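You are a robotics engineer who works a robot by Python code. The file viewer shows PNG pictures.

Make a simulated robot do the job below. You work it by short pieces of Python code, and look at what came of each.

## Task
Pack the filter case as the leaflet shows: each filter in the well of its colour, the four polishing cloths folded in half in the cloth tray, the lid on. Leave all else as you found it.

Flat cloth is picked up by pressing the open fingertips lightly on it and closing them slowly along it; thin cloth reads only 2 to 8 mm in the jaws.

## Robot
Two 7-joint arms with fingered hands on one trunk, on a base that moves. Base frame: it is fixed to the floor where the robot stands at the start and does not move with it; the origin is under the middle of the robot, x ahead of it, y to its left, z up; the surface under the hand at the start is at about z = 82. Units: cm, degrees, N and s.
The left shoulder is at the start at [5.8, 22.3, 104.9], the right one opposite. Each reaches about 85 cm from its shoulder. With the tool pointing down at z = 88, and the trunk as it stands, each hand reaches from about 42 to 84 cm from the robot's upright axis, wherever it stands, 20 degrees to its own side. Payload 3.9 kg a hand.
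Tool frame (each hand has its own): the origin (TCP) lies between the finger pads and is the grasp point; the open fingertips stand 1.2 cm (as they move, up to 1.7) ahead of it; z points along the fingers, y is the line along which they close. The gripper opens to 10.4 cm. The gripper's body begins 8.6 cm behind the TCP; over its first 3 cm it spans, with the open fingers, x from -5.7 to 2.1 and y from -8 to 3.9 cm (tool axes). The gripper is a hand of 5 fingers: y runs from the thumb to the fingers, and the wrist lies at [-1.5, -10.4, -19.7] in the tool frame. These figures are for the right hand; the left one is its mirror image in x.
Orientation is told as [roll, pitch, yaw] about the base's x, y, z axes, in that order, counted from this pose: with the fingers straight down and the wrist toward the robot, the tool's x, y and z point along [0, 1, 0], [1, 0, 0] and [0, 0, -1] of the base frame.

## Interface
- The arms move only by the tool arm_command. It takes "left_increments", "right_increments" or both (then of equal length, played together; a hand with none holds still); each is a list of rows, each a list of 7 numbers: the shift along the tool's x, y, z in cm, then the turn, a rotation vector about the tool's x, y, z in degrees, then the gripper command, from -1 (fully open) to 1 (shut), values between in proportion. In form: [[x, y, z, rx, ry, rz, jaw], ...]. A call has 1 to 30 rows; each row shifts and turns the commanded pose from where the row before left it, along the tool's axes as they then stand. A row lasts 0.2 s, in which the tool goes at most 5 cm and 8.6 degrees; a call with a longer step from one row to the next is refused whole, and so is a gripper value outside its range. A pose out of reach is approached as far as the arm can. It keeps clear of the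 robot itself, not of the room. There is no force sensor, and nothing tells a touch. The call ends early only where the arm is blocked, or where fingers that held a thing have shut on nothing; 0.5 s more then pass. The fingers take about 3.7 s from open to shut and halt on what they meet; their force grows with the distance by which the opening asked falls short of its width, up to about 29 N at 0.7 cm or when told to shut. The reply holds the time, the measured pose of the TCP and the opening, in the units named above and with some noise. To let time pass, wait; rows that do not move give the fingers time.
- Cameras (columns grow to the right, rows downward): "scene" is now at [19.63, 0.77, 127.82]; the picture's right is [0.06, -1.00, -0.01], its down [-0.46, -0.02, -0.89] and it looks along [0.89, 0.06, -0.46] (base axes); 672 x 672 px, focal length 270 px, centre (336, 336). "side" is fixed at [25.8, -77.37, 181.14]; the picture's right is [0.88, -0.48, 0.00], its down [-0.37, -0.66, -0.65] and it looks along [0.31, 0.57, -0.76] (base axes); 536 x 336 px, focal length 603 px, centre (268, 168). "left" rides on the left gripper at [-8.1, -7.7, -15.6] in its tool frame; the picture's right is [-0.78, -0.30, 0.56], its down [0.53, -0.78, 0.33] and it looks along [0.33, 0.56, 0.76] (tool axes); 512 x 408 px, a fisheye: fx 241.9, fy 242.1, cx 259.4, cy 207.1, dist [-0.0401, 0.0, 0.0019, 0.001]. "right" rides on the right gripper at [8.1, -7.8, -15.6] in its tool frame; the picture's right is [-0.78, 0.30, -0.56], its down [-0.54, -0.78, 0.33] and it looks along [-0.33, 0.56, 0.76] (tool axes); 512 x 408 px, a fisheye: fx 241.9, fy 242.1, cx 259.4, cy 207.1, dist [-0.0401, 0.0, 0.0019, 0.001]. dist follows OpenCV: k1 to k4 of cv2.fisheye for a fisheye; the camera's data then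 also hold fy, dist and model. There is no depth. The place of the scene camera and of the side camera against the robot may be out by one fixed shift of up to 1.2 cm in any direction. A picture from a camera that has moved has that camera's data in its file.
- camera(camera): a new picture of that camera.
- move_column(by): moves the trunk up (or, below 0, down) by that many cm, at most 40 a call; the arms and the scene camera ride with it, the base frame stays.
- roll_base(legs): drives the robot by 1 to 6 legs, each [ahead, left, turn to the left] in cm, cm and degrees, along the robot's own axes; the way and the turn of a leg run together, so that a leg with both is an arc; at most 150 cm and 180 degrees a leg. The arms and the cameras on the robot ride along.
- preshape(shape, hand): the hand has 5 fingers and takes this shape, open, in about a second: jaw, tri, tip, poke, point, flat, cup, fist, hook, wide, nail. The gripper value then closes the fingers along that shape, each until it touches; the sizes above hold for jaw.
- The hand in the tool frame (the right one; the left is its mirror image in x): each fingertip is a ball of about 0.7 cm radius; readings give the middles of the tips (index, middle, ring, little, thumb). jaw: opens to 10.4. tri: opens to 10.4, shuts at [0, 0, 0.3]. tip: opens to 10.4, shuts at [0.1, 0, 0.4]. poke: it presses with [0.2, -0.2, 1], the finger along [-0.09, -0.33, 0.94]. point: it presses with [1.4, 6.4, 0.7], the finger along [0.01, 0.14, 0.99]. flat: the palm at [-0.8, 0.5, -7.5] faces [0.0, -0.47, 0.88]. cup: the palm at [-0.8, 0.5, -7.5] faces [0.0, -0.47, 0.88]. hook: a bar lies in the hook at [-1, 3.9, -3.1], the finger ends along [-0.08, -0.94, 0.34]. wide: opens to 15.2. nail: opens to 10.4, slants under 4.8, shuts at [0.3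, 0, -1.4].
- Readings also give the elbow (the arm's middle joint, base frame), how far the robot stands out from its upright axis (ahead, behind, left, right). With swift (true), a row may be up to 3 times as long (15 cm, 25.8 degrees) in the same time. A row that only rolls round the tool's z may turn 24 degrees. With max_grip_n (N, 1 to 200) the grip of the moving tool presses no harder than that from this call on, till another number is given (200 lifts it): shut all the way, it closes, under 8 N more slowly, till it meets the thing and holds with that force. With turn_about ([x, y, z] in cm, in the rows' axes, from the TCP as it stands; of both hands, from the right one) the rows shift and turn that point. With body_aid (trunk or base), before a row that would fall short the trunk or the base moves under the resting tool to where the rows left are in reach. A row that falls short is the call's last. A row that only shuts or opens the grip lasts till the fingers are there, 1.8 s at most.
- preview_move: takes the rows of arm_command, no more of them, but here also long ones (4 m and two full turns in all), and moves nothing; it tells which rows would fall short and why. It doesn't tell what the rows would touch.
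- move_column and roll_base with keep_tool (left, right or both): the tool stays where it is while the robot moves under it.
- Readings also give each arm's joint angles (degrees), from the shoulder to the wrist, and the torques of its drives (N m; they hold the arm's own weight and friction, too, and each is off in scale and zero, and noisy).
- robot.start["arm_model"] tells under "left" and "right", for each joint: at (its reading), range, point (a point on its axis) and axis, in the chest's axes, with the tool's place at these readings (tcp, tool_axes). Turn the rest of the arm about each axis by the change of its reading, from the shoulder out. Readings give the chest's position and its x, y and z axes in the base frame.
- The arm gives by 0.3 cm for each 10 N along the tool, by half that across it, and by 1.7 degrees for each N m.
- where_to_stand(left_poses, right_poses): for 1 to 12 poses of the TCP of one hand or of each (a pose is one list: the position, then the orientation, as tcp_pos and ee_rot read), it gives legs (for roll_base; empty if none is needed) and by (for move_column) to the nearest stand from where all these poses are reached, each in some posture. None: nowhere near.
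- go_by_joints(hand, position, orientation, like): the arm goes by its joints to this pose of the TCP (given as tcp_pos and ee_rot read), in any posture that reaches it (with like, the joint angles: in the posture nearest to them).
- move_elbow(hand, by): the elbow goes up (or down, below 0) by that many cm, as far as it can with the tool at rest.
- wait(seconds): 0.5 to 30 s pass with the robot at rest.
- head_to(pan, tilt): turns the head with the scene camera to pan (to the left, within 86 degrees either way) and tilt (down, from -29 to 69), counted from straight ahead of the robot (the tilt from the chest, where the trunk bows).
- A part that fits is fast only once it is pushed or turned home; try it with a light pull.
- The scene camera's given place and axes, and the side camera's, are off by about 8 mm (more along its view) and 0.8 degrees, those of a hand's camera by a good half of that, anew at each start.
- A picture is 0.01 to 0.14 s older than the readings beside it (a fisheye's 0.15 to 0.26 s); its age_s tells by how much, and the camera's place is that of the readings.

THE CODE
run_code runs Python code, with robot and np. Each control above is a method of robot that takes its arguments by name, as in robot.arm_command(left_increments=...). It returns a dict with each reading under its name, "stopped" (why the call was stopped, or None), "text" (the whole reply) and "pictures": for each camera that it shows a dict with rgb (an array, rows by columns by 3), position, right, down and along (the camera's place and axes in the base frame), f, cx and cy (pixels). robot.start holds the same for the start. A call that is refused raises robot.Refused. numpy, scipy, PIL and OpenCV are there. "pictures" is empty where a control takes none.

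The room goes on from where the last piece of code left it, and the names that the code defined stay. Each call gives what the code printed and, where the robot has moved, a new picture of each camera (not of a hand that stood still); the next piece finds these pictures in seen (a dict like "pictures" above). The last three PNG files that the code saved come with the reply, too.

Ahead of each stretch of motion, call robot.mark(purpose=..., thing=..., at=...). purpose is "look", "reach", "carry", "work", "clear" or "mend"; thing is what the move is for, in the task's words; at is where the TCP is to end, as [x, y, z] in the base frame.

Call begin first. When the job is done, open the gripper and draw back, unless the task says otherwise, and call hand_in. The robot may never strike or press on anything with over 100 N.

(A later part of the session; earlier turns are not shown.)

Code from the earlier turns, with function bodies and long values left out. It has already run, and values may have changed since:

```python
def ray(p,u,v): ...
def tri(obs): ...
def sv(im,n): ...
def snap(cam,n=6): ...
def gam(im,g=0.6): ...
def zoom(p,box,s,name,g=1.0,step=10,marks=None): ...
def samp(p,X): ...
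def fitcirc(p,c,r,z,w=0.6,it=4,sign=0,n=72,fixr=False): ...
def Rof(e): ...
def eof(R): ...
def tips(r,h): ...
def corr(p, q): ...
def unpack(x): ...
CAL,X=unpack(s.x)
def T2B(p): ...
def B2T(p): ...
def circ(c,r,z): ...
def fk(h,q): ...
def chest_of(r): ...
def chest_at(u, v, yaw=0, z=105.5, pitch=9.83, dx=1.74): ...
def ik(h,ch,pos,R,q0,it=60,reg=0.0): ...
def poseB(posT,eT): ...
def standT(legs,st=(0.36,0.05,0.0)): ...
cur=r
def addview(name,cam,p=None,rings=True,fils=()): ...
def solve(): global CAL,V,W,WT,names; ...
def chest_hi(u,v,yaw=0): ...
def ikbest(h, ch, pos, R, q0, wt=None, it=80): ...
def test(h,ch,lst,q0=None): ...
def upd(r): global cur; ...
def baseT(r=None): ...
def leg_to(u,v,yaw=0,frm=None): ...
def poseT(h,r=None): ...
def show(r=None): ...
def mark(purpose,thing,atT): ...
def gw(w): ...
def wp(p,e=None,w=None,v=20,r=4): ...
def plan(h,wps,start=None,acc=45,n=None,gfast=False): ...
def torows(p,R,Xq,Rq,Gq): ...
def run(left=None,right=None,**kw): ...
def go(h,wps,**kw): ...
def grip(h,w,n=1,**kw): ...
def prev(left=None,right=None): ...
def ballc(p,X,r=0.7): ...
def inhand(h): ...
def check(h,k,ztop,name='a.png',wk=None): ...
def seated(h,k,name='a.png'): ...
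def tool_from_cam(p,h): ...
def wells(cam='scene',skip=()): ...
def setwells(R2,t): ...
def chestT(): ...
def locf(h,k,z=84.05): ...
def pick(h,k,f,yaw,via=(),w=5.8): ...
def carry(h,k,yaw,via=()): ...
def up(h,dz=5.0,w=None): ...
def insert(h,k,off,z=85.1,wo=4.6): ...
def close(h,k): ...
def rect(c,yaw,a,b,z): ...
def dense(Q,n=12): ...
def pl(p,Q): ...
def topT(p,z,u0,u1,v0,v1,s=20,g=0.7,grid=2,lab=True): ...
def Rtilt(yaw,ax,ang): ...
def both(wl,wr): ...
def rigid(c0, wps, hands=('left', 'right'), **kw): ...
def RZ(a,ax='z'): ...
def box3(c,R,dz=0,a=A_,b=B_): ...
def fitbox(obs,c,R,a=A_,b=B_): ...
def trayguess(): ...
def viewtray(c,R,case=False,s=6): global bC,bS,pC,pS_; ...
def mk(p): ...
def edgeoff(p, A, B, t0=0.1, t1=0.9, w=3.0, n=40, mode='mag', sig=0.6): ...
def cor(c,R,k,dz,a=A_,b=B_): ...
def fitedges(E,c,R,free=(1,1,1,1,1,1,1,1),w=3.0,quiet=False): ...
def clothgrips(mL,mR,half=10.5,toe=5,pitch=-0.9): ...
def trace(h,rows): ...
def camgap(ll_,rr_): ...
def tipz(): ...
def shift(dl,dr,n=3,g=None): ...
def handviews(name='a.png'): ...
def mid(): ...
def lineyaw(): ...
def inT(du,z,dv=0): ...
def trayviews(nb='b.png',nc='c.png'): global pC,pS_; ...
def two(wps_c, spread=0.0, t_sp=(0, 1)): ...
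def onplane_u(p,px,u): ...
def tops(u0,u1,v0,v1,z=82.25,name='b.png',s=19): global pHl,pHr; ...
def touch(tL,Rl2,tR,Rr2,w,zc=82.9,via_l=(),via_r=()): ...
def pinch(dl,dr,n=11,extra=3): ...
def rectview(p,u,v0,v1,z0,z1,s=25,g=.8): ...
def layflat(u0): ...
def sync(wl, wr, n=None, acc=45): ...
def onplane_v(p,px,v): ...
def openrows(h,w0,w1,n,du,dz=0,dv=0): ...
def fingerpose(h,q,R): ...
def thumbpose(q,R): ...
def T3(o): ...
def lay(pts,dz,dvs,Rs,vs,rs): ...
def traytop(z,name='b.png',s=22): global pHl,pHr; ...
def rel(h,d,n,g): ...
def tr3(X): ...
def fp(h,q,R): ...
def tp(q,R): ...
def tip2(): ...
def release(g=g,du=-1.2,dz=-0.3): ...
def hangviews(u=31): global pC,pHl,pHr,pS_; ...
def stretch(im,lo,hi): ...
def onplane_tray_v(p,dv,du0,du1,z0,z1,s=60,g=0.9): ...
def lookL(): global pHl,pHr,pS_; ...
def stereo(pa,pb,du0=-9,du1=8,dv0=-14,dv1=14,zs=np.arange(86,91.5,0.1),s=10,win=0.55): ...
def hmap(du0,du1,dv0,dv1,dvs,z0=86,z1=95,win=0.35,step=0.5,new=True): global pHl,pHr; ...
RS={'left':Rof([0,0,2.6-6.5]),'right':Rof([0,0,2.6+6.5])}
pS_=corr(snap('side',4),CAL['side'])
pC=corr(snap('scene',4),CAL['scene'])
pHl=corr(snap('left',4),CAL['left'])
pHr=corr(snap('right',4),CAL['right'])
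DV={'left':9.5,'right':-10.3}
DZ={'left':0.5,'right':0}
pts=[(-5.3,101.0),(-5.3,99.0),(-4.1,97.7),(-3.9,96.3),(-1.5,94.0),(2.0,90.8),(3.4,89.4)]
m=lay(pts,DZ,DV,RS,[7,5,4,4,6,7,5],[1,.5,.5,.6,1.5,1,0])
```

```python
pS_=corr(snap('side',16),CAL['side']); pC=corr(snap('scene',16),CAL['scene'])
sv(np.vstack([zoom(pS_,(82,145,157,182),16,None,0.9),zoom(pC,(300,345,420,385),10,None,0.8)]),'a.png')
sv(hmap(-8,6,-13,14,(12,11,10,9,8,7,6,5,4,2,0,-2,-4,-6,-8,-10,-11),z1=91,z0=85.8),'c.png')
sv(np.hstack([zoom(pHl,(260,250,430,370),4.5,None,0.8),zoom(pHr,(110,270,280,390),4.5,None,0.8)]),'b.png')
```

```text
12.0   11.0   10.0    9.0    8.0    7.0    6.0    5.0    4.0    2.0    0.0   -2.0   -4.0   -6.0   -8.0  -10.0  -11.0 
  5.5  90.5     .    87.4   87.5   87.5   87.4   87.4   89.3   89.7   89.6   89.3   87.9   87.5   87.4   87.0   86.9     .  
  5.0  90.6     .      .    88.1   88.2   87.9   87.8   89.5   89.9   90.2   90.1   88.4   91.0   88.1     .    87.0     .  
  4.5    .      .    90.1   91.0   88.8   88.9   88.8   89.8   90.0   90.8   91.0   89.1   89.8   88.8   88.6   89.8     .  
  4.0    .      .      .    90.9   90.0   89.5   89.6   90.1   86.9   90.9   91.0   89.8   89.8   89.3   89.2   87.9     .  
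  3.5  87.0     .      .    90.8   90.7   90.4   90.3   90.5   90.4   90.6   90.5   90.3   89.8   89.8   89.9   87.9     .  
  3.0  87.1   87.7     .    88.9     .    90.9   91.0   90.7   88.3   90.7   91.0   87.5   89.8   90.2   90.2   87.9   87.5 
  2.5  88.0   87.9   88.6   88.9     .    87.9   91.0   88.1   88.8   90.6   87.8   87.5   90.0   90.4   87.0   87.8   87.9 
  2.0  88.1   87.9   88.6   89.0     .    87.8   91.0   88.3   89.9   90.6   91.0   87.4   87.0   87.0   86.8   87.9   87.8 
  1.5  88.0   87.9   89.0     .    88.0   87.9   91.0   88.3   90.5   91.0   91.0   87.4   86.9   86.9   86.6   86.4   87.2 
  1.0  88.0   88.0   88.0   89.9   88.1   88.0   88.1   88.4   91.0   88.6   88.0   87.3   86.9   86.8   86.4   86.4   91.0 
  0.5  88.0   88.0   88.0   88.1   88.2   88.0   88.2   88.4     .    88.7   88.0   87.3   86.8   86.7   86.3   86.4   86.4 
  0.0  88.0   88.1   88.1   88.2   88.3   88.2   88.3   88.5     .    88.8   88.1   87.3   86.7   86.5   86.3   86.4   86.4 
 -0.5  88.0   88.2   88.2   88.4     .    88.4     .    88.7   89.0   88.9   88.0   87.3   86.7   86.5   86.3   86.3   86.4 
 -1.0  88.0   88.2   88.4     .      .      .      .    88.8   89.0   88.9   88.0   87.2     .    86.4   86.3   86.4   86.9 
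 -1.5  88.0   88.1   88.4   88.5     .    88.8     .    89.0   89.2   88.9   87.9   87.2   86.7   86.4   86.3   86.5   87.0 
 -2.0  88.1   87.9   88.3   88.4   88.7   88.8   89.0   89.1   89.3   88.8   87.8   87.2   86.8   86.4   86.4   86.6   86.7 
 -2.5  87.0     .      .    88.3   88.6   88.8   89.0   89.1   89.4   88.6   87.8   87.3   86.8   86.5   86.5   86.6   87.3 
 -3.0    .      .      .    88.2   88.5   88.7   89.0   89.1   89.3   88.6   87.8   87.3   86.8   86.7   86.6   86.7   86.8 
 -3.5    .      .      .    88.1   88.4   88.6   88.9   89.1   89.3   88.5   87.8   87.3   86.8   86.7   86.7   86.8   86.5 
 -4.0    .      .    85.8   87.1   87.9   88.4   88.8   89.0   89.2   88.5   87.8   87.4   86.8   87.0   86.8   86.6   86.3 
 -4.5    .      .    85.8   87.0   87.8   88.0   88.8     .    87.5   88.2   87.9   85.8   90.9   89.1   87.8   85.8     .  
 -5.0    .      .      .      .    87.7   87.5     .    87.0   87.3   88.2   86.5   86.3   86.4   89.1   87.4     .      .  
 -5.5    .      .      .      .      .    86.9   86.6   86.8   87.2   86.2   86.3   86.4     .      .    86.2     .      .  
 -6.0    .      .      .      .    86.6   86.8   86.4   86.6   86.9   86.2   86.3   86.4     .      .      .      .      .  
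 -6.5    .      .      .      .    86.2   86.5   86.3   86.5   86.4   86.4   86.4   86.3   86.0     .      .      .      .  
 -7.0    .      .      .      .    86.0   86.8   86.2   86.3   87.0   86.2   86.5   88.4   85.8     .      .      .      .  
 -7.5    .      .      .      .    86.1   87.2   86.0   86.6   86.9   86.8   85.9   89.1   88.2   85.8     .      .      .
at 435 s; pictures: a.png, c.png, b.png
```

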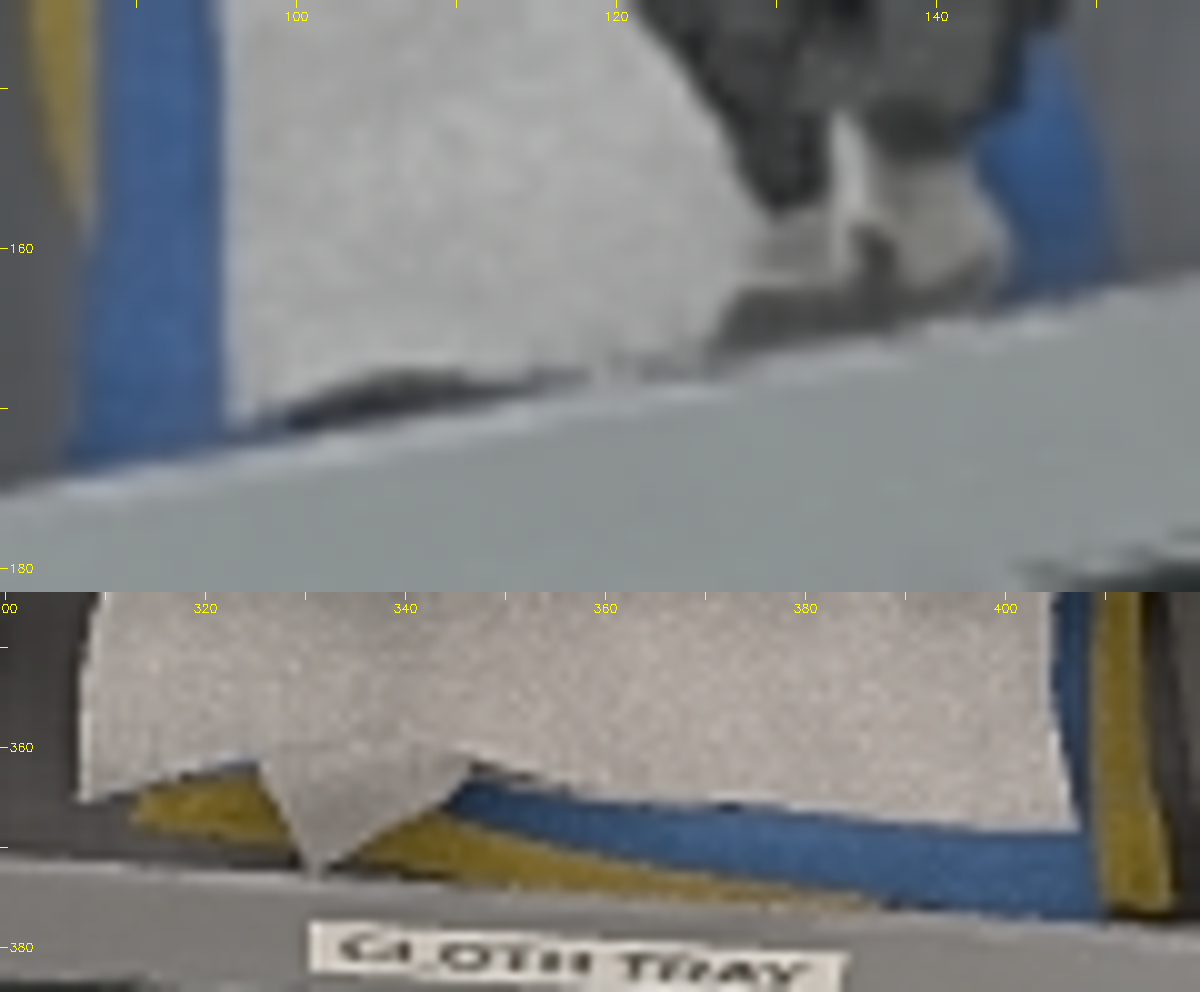

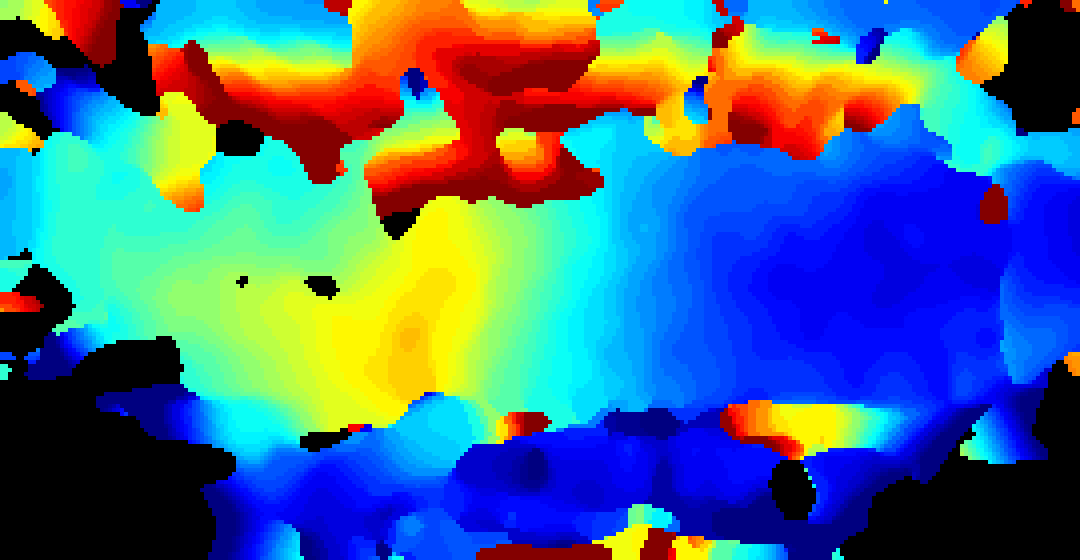

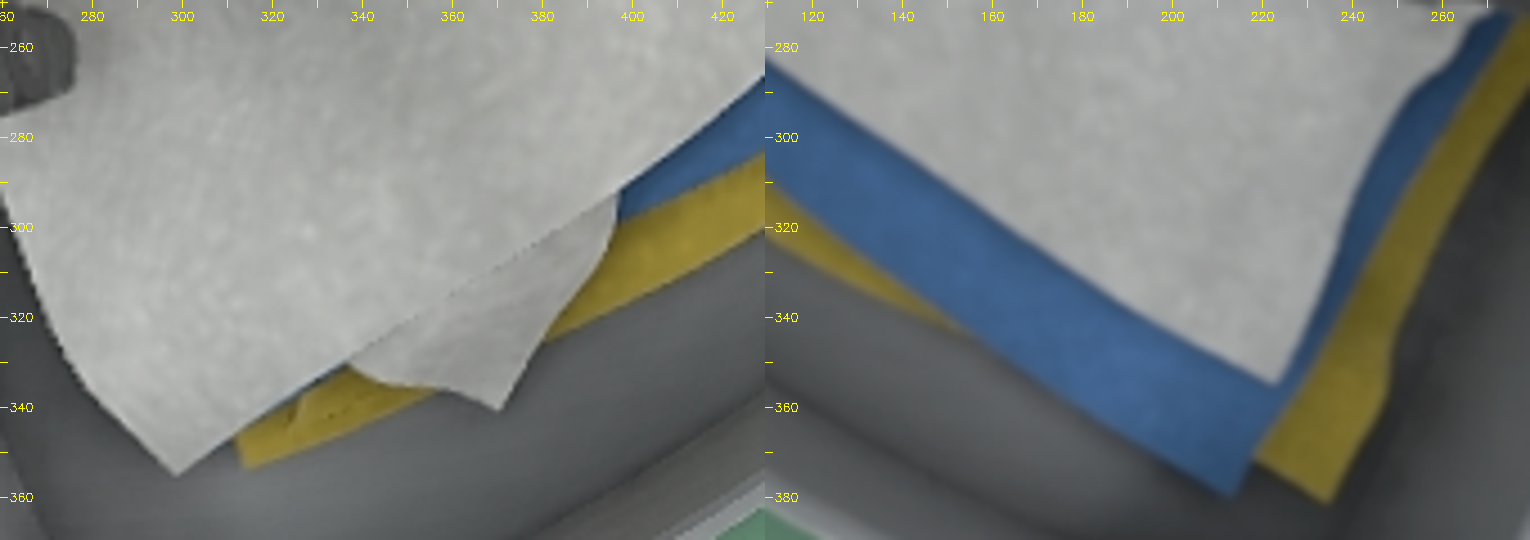

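```python
DV={'left':9.55,'right':-10.35}; DZ={'left':0.5,'right':0}
pts=[(1.5,93.5),(-3.0,100.5),(-6.8,101.5),(-7.2,99.6)]
m=lay(pts,DZ,DV,RS,[8,9,7,4],[2,2,1,0]); print(len(m['left']),camgap(m['left'],m['right']).min())
print(prev(left=m['left'],right=m['right']) if False else '')
r=robot.preview_move(left_increments=m['left'][:30],right_increments=m['right'][:30]); print(r['text'][:500])
mark('mend','white polishing cloth: lay its lower edge flat',inT(-7.2,100.1,9.5))
run(**m); show()
def frontviews():
    global pS_,pC,pHl,pHr
    handviews('a.png'); pS_=corr(snap('side',4),CAL['side']); pC=corr(snap('scene',6),CAL['scene']); pHl=corr(snap('left',4),CAL['left']); pHr=corr(snap('right',4),CAL['right'])
    zoom(pS_,(40,40,180,190),6.5,'b.png',0.8); zoom(pC,(280,290,440,405),7.5,'c.png',0.8)
frontviews()
```

```text
13 5.0

every row is in reach
left fingertips at the last pose, as now bent (base frame): [[37.3, 29.9, 99.7], [36.7, 31.3, 106.0], [37.2, 32.8, 106.7], [37.5, 34.0, 107.2], [35.9, 30.6, 99.8]]
right fingertips at the last pose, as now bent (base frame): [[32.6, 11.1, 99.1], [31.3, 10.2, 105.4], [31.0, 8.7, 106.2], [30.6, 7.5, 106.6], [31.2, 11.2, 99.2]]
t 438.1 base [-14.59  31.47   0.5 ] chest z 124.89
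  left [ 26.13  39.76 100.12] [-0.1 -0.2 -4. ] w 0.0 tip q [75.2, 37.7, -84.5, 127.5, 41.3, -89.9, 83.1] elb [ 13.  72. 118.]
  right [27.04 19.95 99.61] [-0.  -0.2  9. ] w 0.0 tip q [64.2, 43.9, -72.6, 127.9, 39.6, -87.1, 68.8] elb [ 10. -12. 114.]
at 439 s; pictures: scene, right, left, side, a.png, b.png, c.png
```

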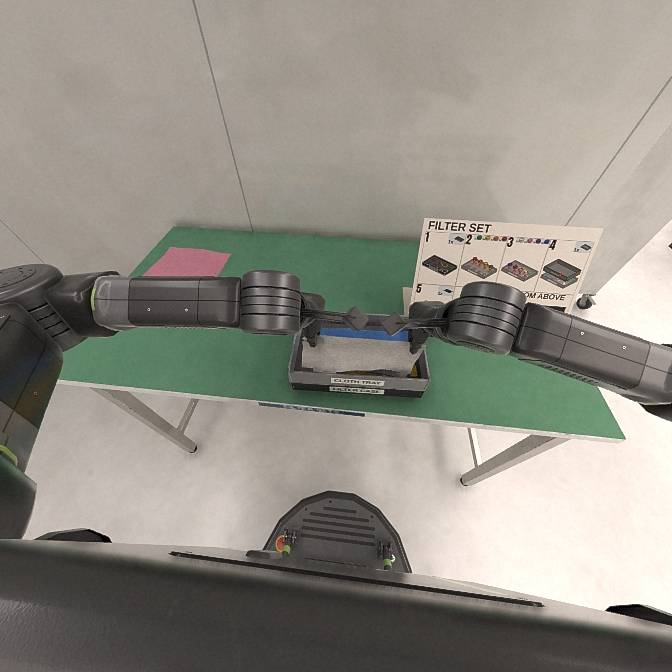

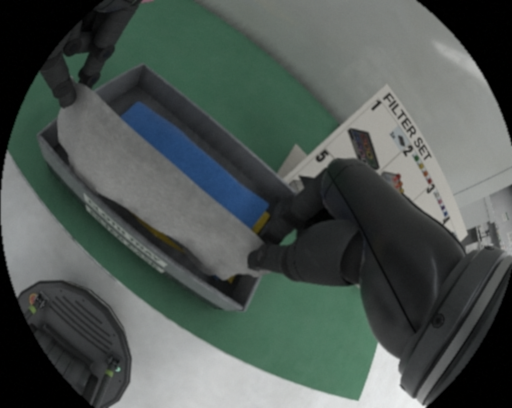

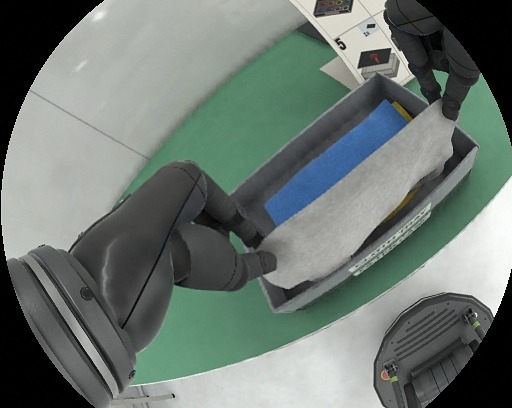

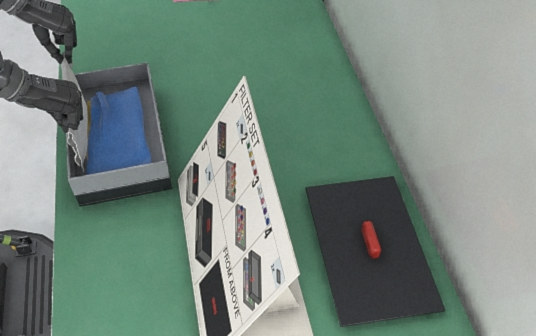

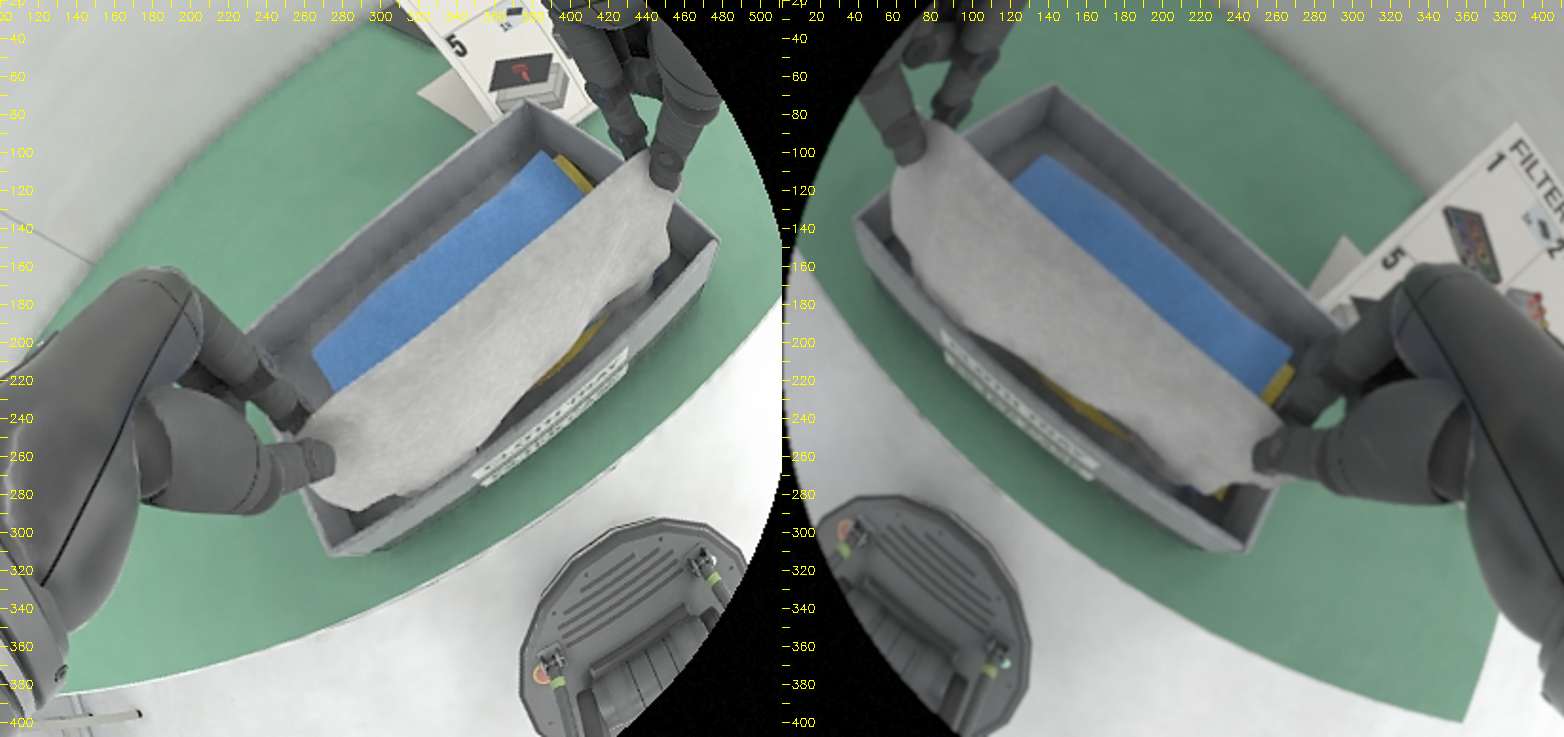

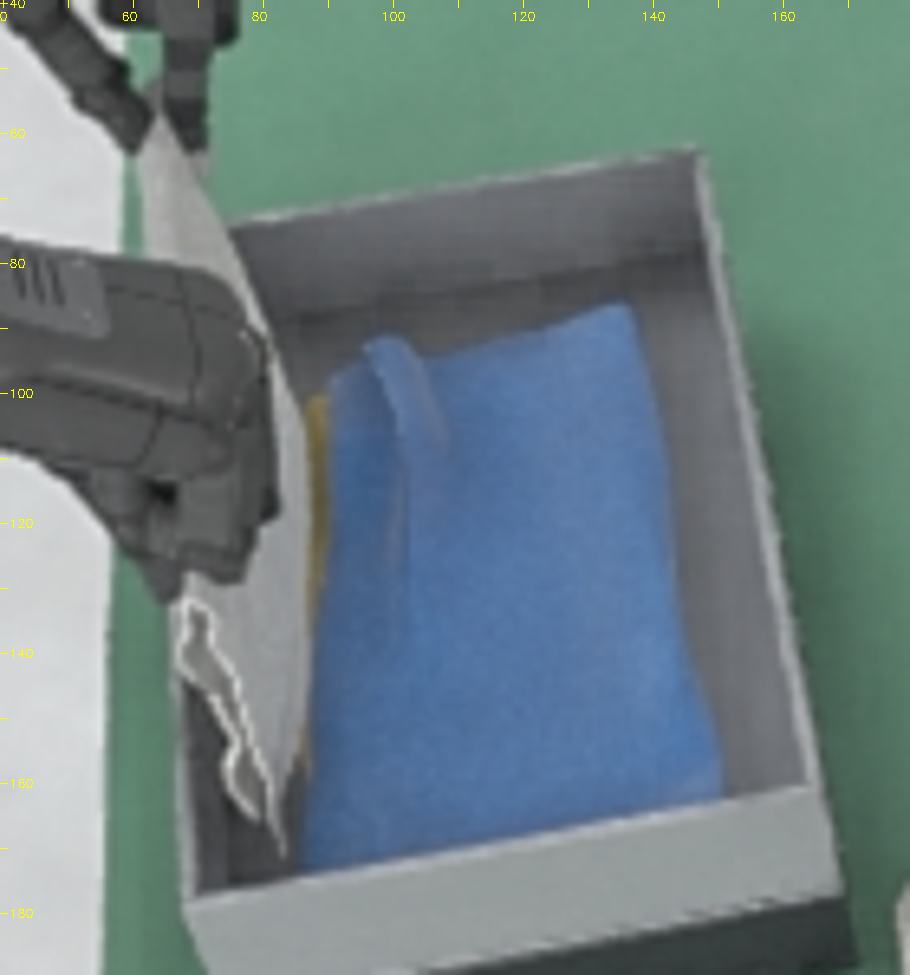

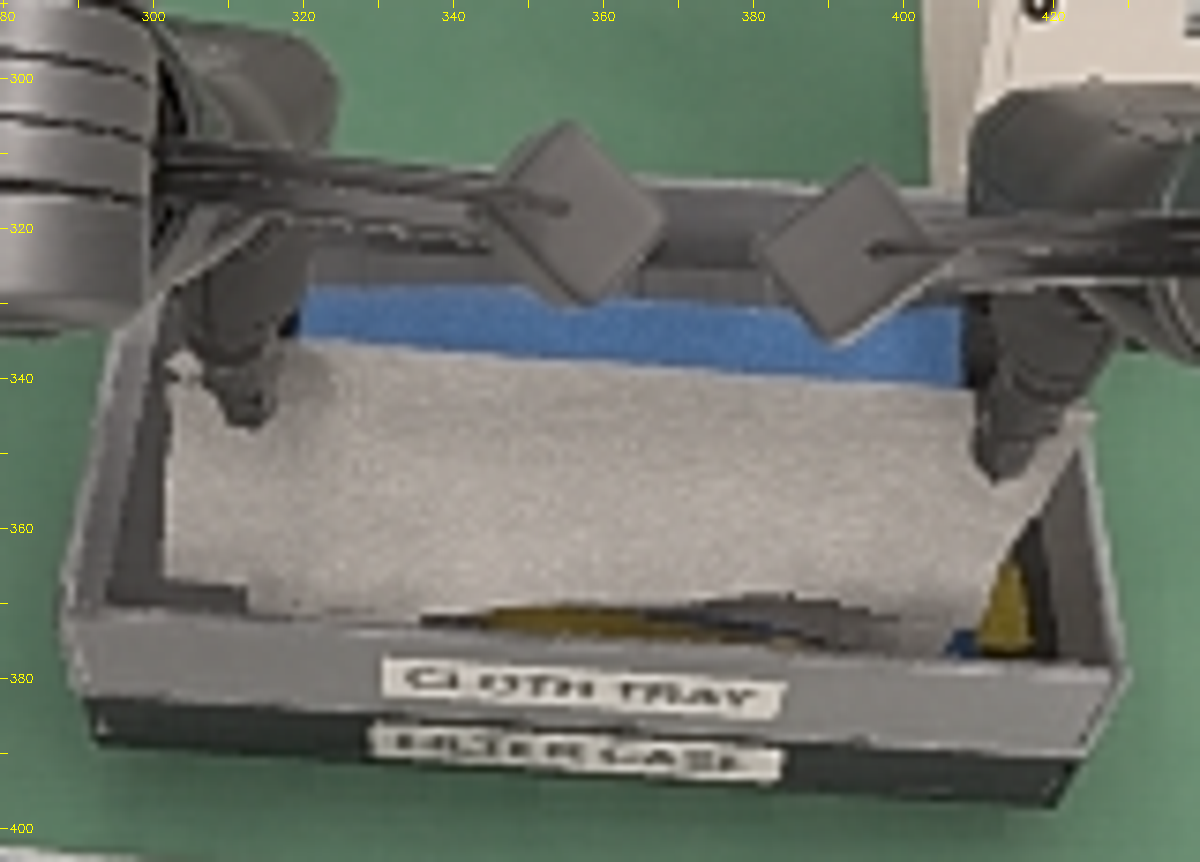

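```python
Z2=lambda l,r:{'left':l,'right':r}
pts=[(-6.4,Z2(99.4,97.7)),(-2.4,Z2(98.9,97.1))]
m=lay(pts,DZ,DV,RS,[5,5],[0.8,0]); print(len(m['left']),camgap(m['left'],m['right']).min())
mark('carry','white polishing cloth, folded, into the cloth tray',inT(-2.4,98.9,9.5))
run(**m); show(); frontviews(); traytop(87.3,'b.png')
```

```text
7 5.1
t 440.5 base [-14.59  31.47   0.5 ] chest z 124.89
  left [30.86 40.11 98.9 ] [ 0.1  0.2 -3.8] w 0.0 tip q [74.7, 36.6, -84.0, 117.6, 41.6, -83.9, 77.0] elb [ 13.  72. 118.]
  right [31.71 20.22 97.06] [0.1 0.4 9.1] w 0.0 tip q [64.1, 41.1, -74.2, 116.8, 39.0, -80.0, 64.0] elb [ 11. -11. 114.]
at 441 s; pictures: scene, right, left, side, a.png, c.png, b.png
```

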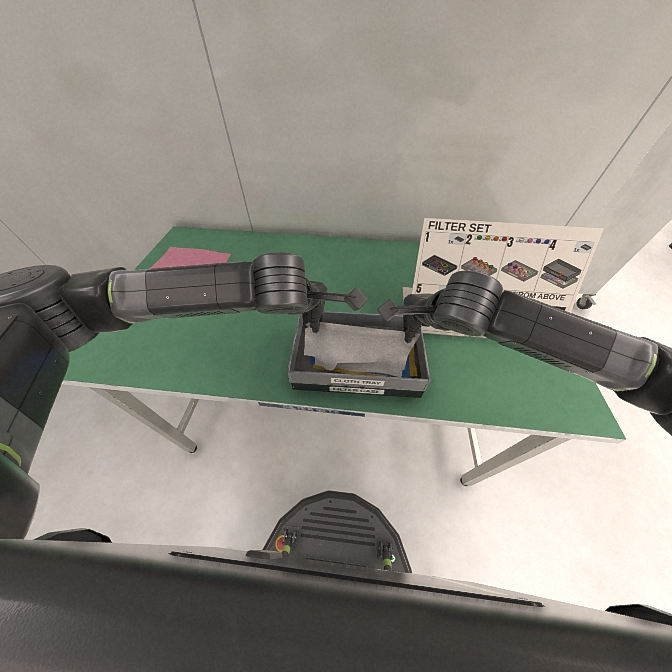

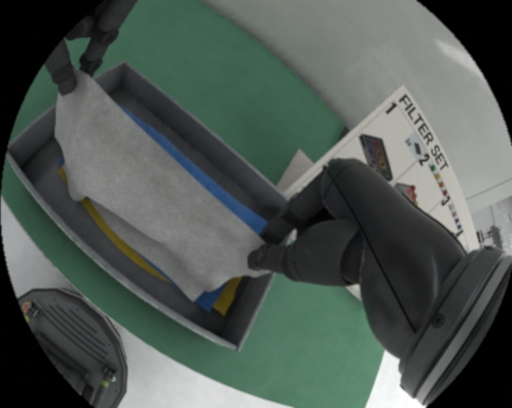

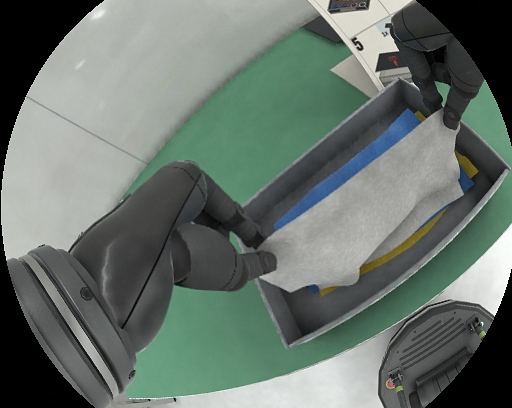

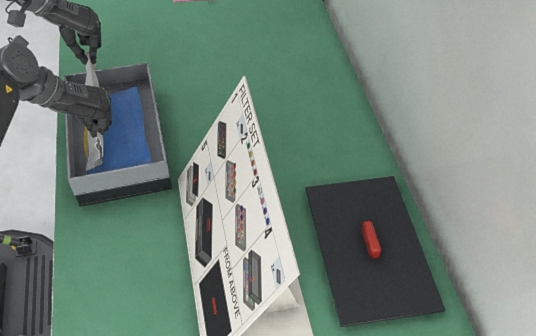

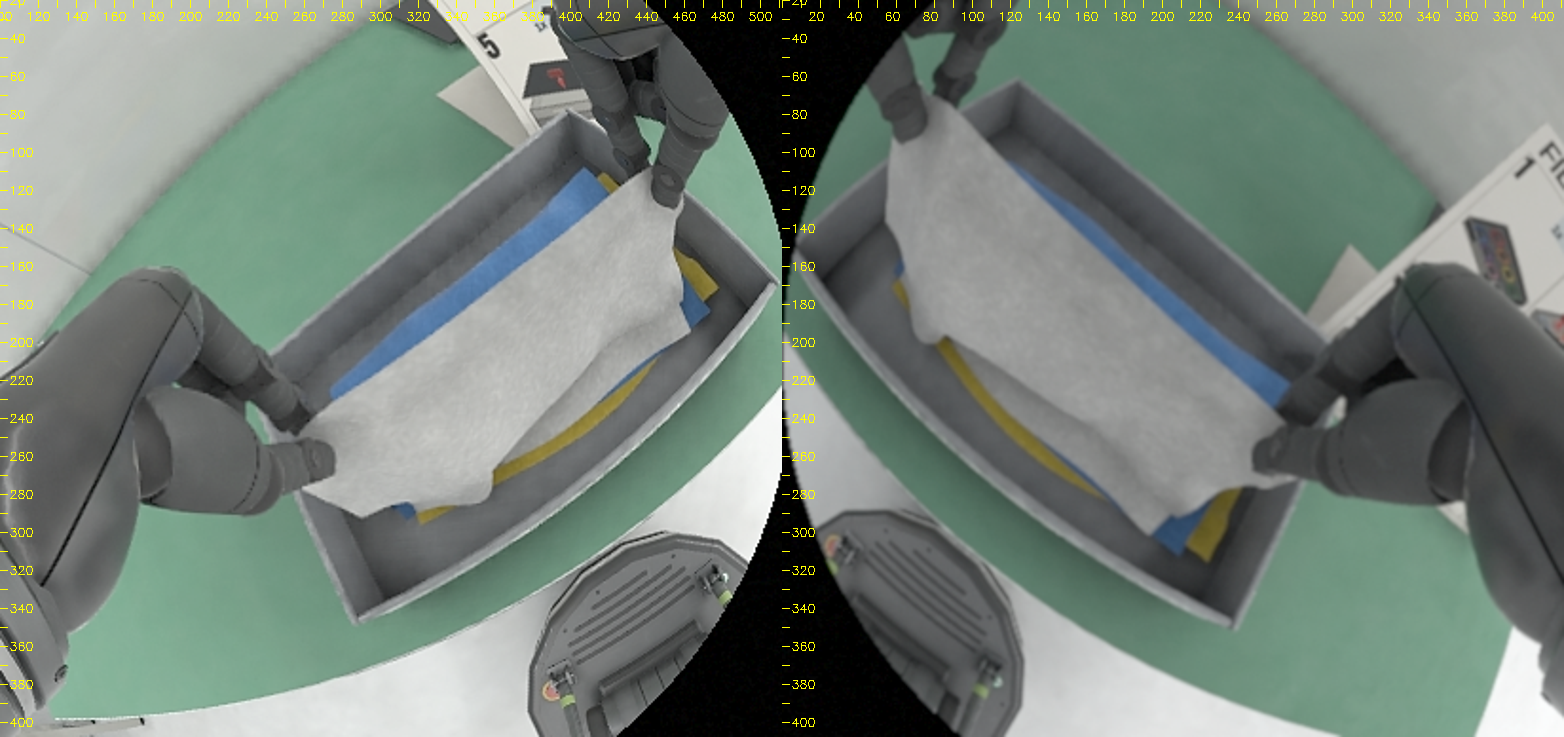

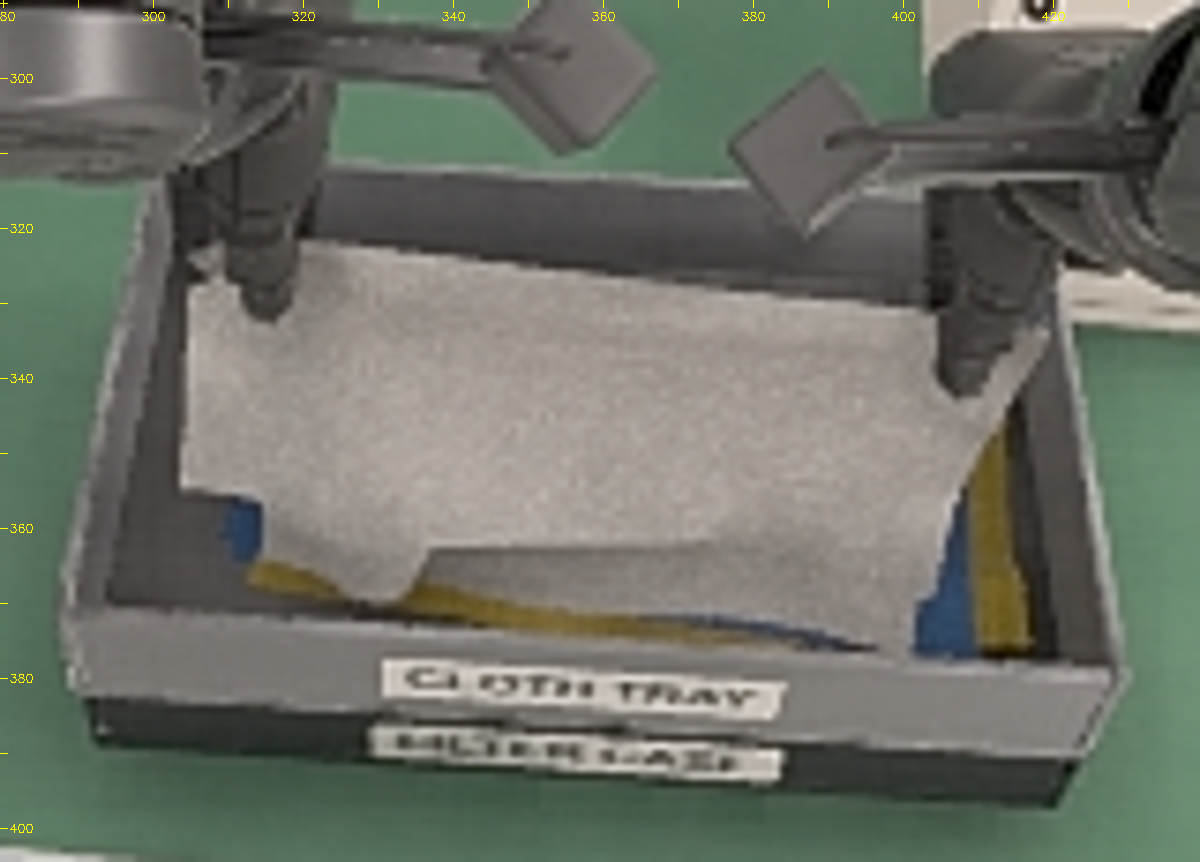

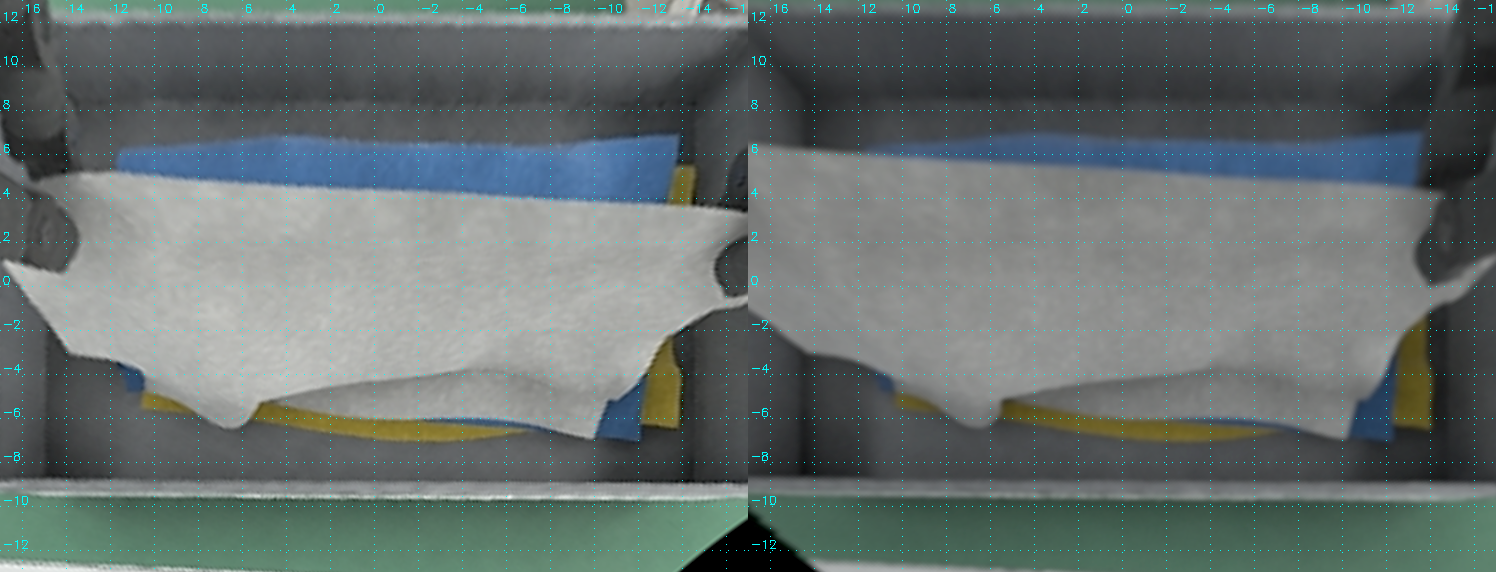

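```python
pts=[(Z2(-3.3,-4.0),Z2(97.6,96.0)),(Z2(-0.5,-1.2),Z2(95.2,93.8)),(Z2(2.6,1.9),Z2(91.7,90.7)),(Z2(3.8,3.1),Z2(89.8,89.2))]
m=lay(pts,DZ,DV,RS,[4,6,7,5],[0.5,1.5,1,0]); print(len(m['left']),camgap(m['left'],m['right']).min())
mark('carry','white polishing cloth, folded, into the cloth tray',inT(3.8,89.8,9.5))
run(**m); show(); traytop(87.4,'b.png'); trayviews('a.png','c.png')
```

```text
12 5.1
t 443.6 base [-14.59  31.47   0.5 ] chest z 124.92
  left [37.04 40.32 89.79] [ 0.1  0.2 -3.8] w 0.0 tip q [67.7, 32.0, -88.0, 98.6, 34.4, -68.9, 72.2] elb [ 13.  69. 114.]
  right [37.3  20.4  89.19] [ 0.1 -0.   9.1] w 0.0 tip q [59.4, 35.7, -77.6, 99.1, 33.2, -66.4, 59.8] elb [ 11.  -8. 111.]
at 444 s; pictures: scene, right, left, side, b.png, a.png, c.png
```

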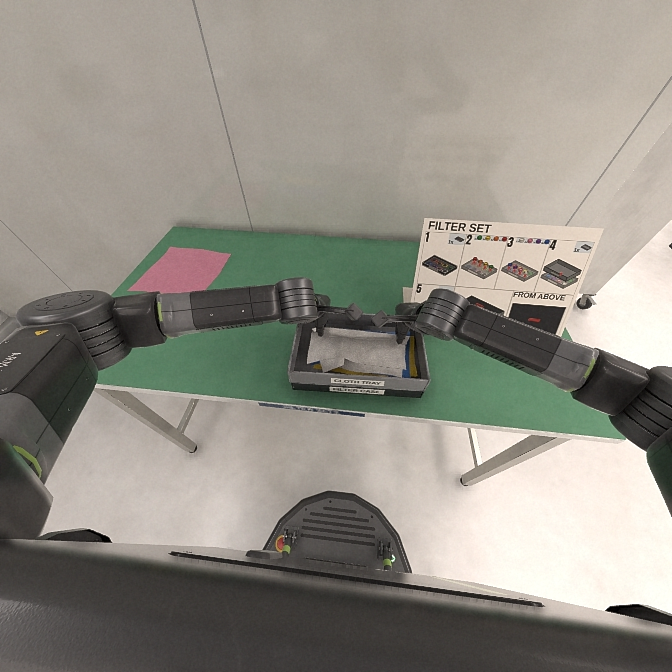

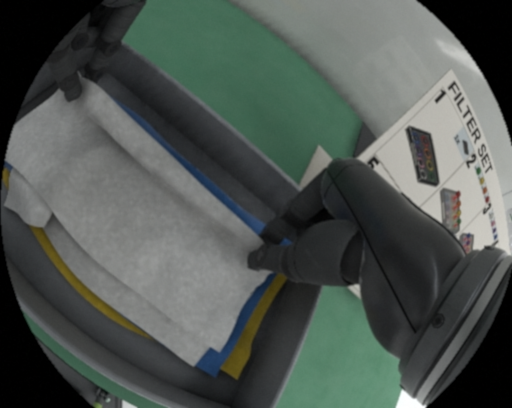

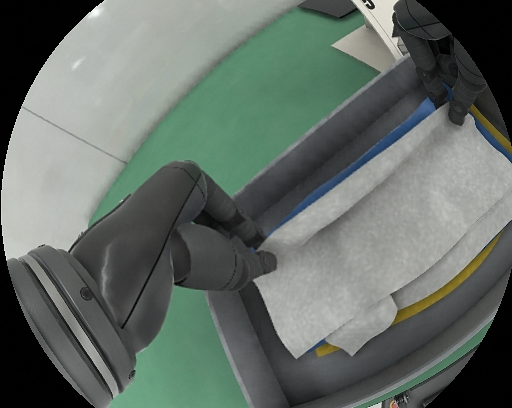

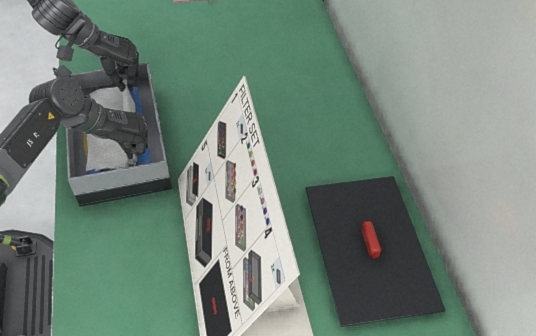

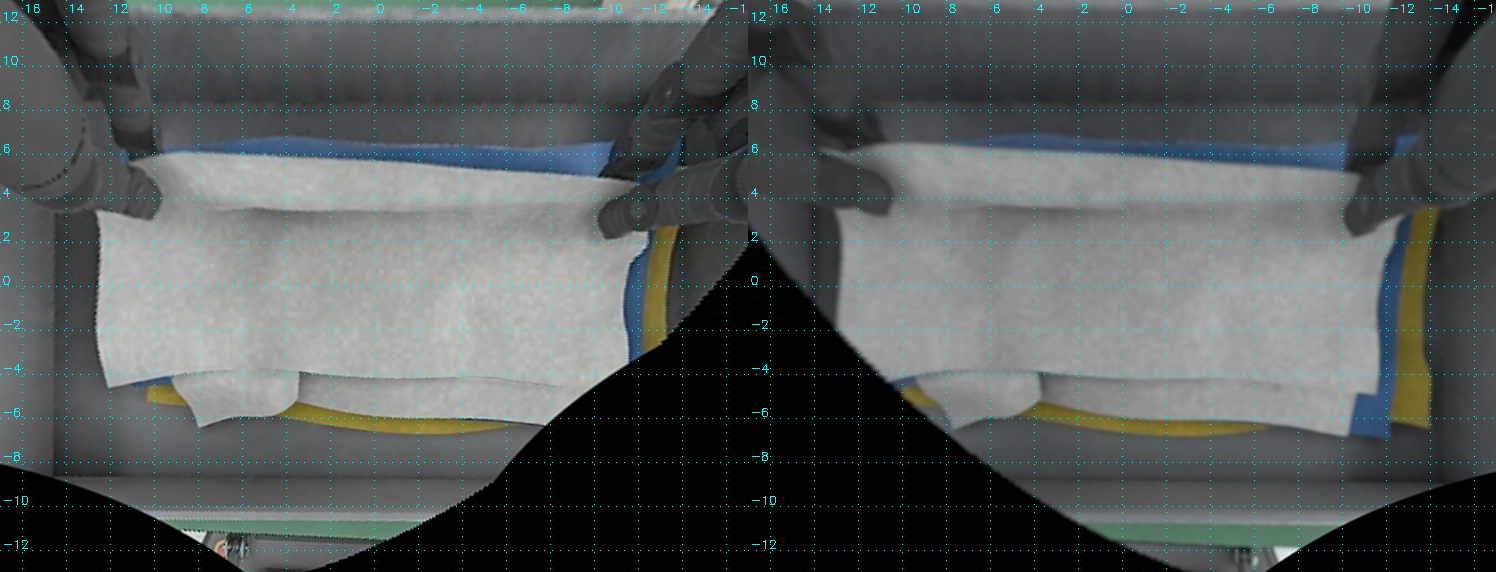

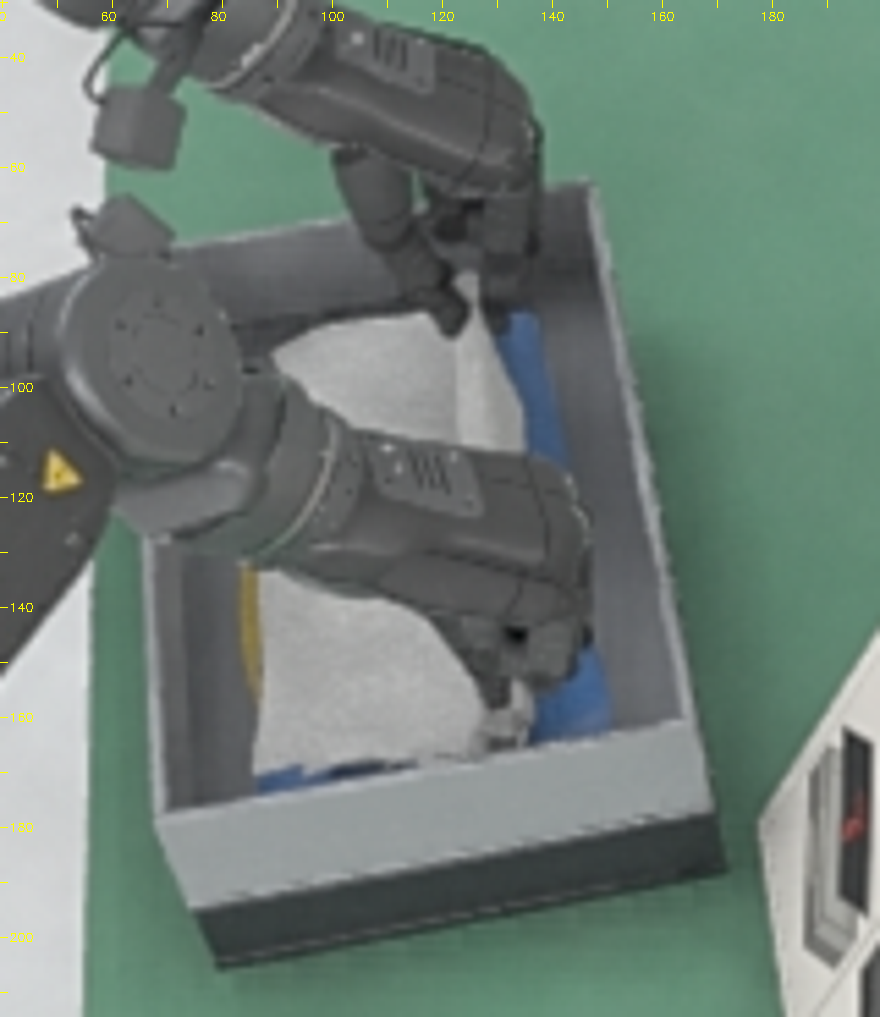

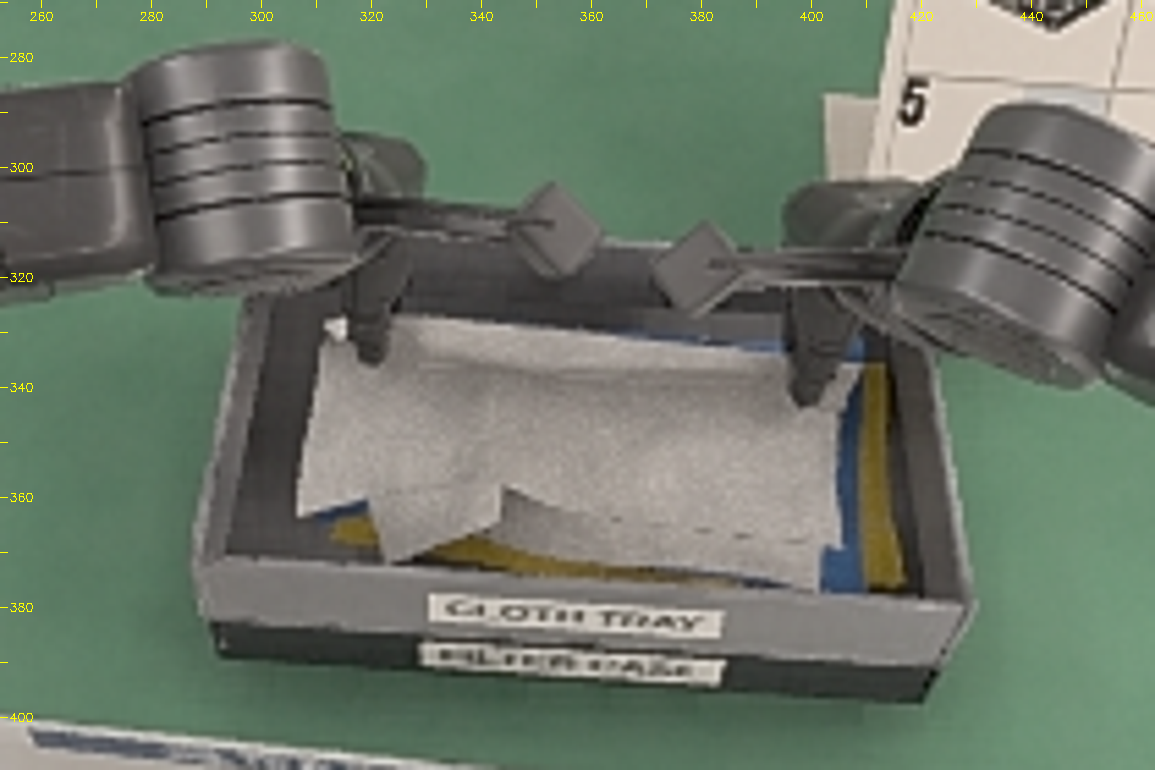

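```python
pts=[(Z2(2.2,1.6),Z2(93.5,93.0)),(Z2(-0.5,-0.8),Z2(100.0,99.5)),(Z2(2.0,2.0),Z2(102.8,102.3)),(Z2(7.3,7.1),Z2(102.3,102.0)),(Z2(7.6,7.3),Z2(100.6,100.4))]
m=lay(pts,DZ,DV,RS,[8,9,9,8,4],[2,2,2,1,0]); print(len(m['left']),camgap(m['left'],m['right']).min())
mark('mend','white polishing cloth: lay it with the straight half underneath',inT(7.6,100.6,9.5))
run(**m); show(); frontviews()
```

```text
15 5.1
t 447.1 base [-14.59  31.47   0.5 ] chest z 124.97
  left [ 40.92  40.58 100.65] [ 0.1 -0.2 -3.8] w 0.0 tip q [78.3, 31.1, -81.8, 96.1, 47.1, -74.9, 63.4] elb [ 15.  69. 119.]
  right [ 41.42  20.69 100.43] [0.1 0.  9.2] w 0.0 tip q [70.7, 33.1, -71.3, 95.8, 45.9, -75.0, 51.6] elb [ 14.  -7. 116.]
at 448 s; pictures: scene, right, left, side, a.png, b.png, c.png
```

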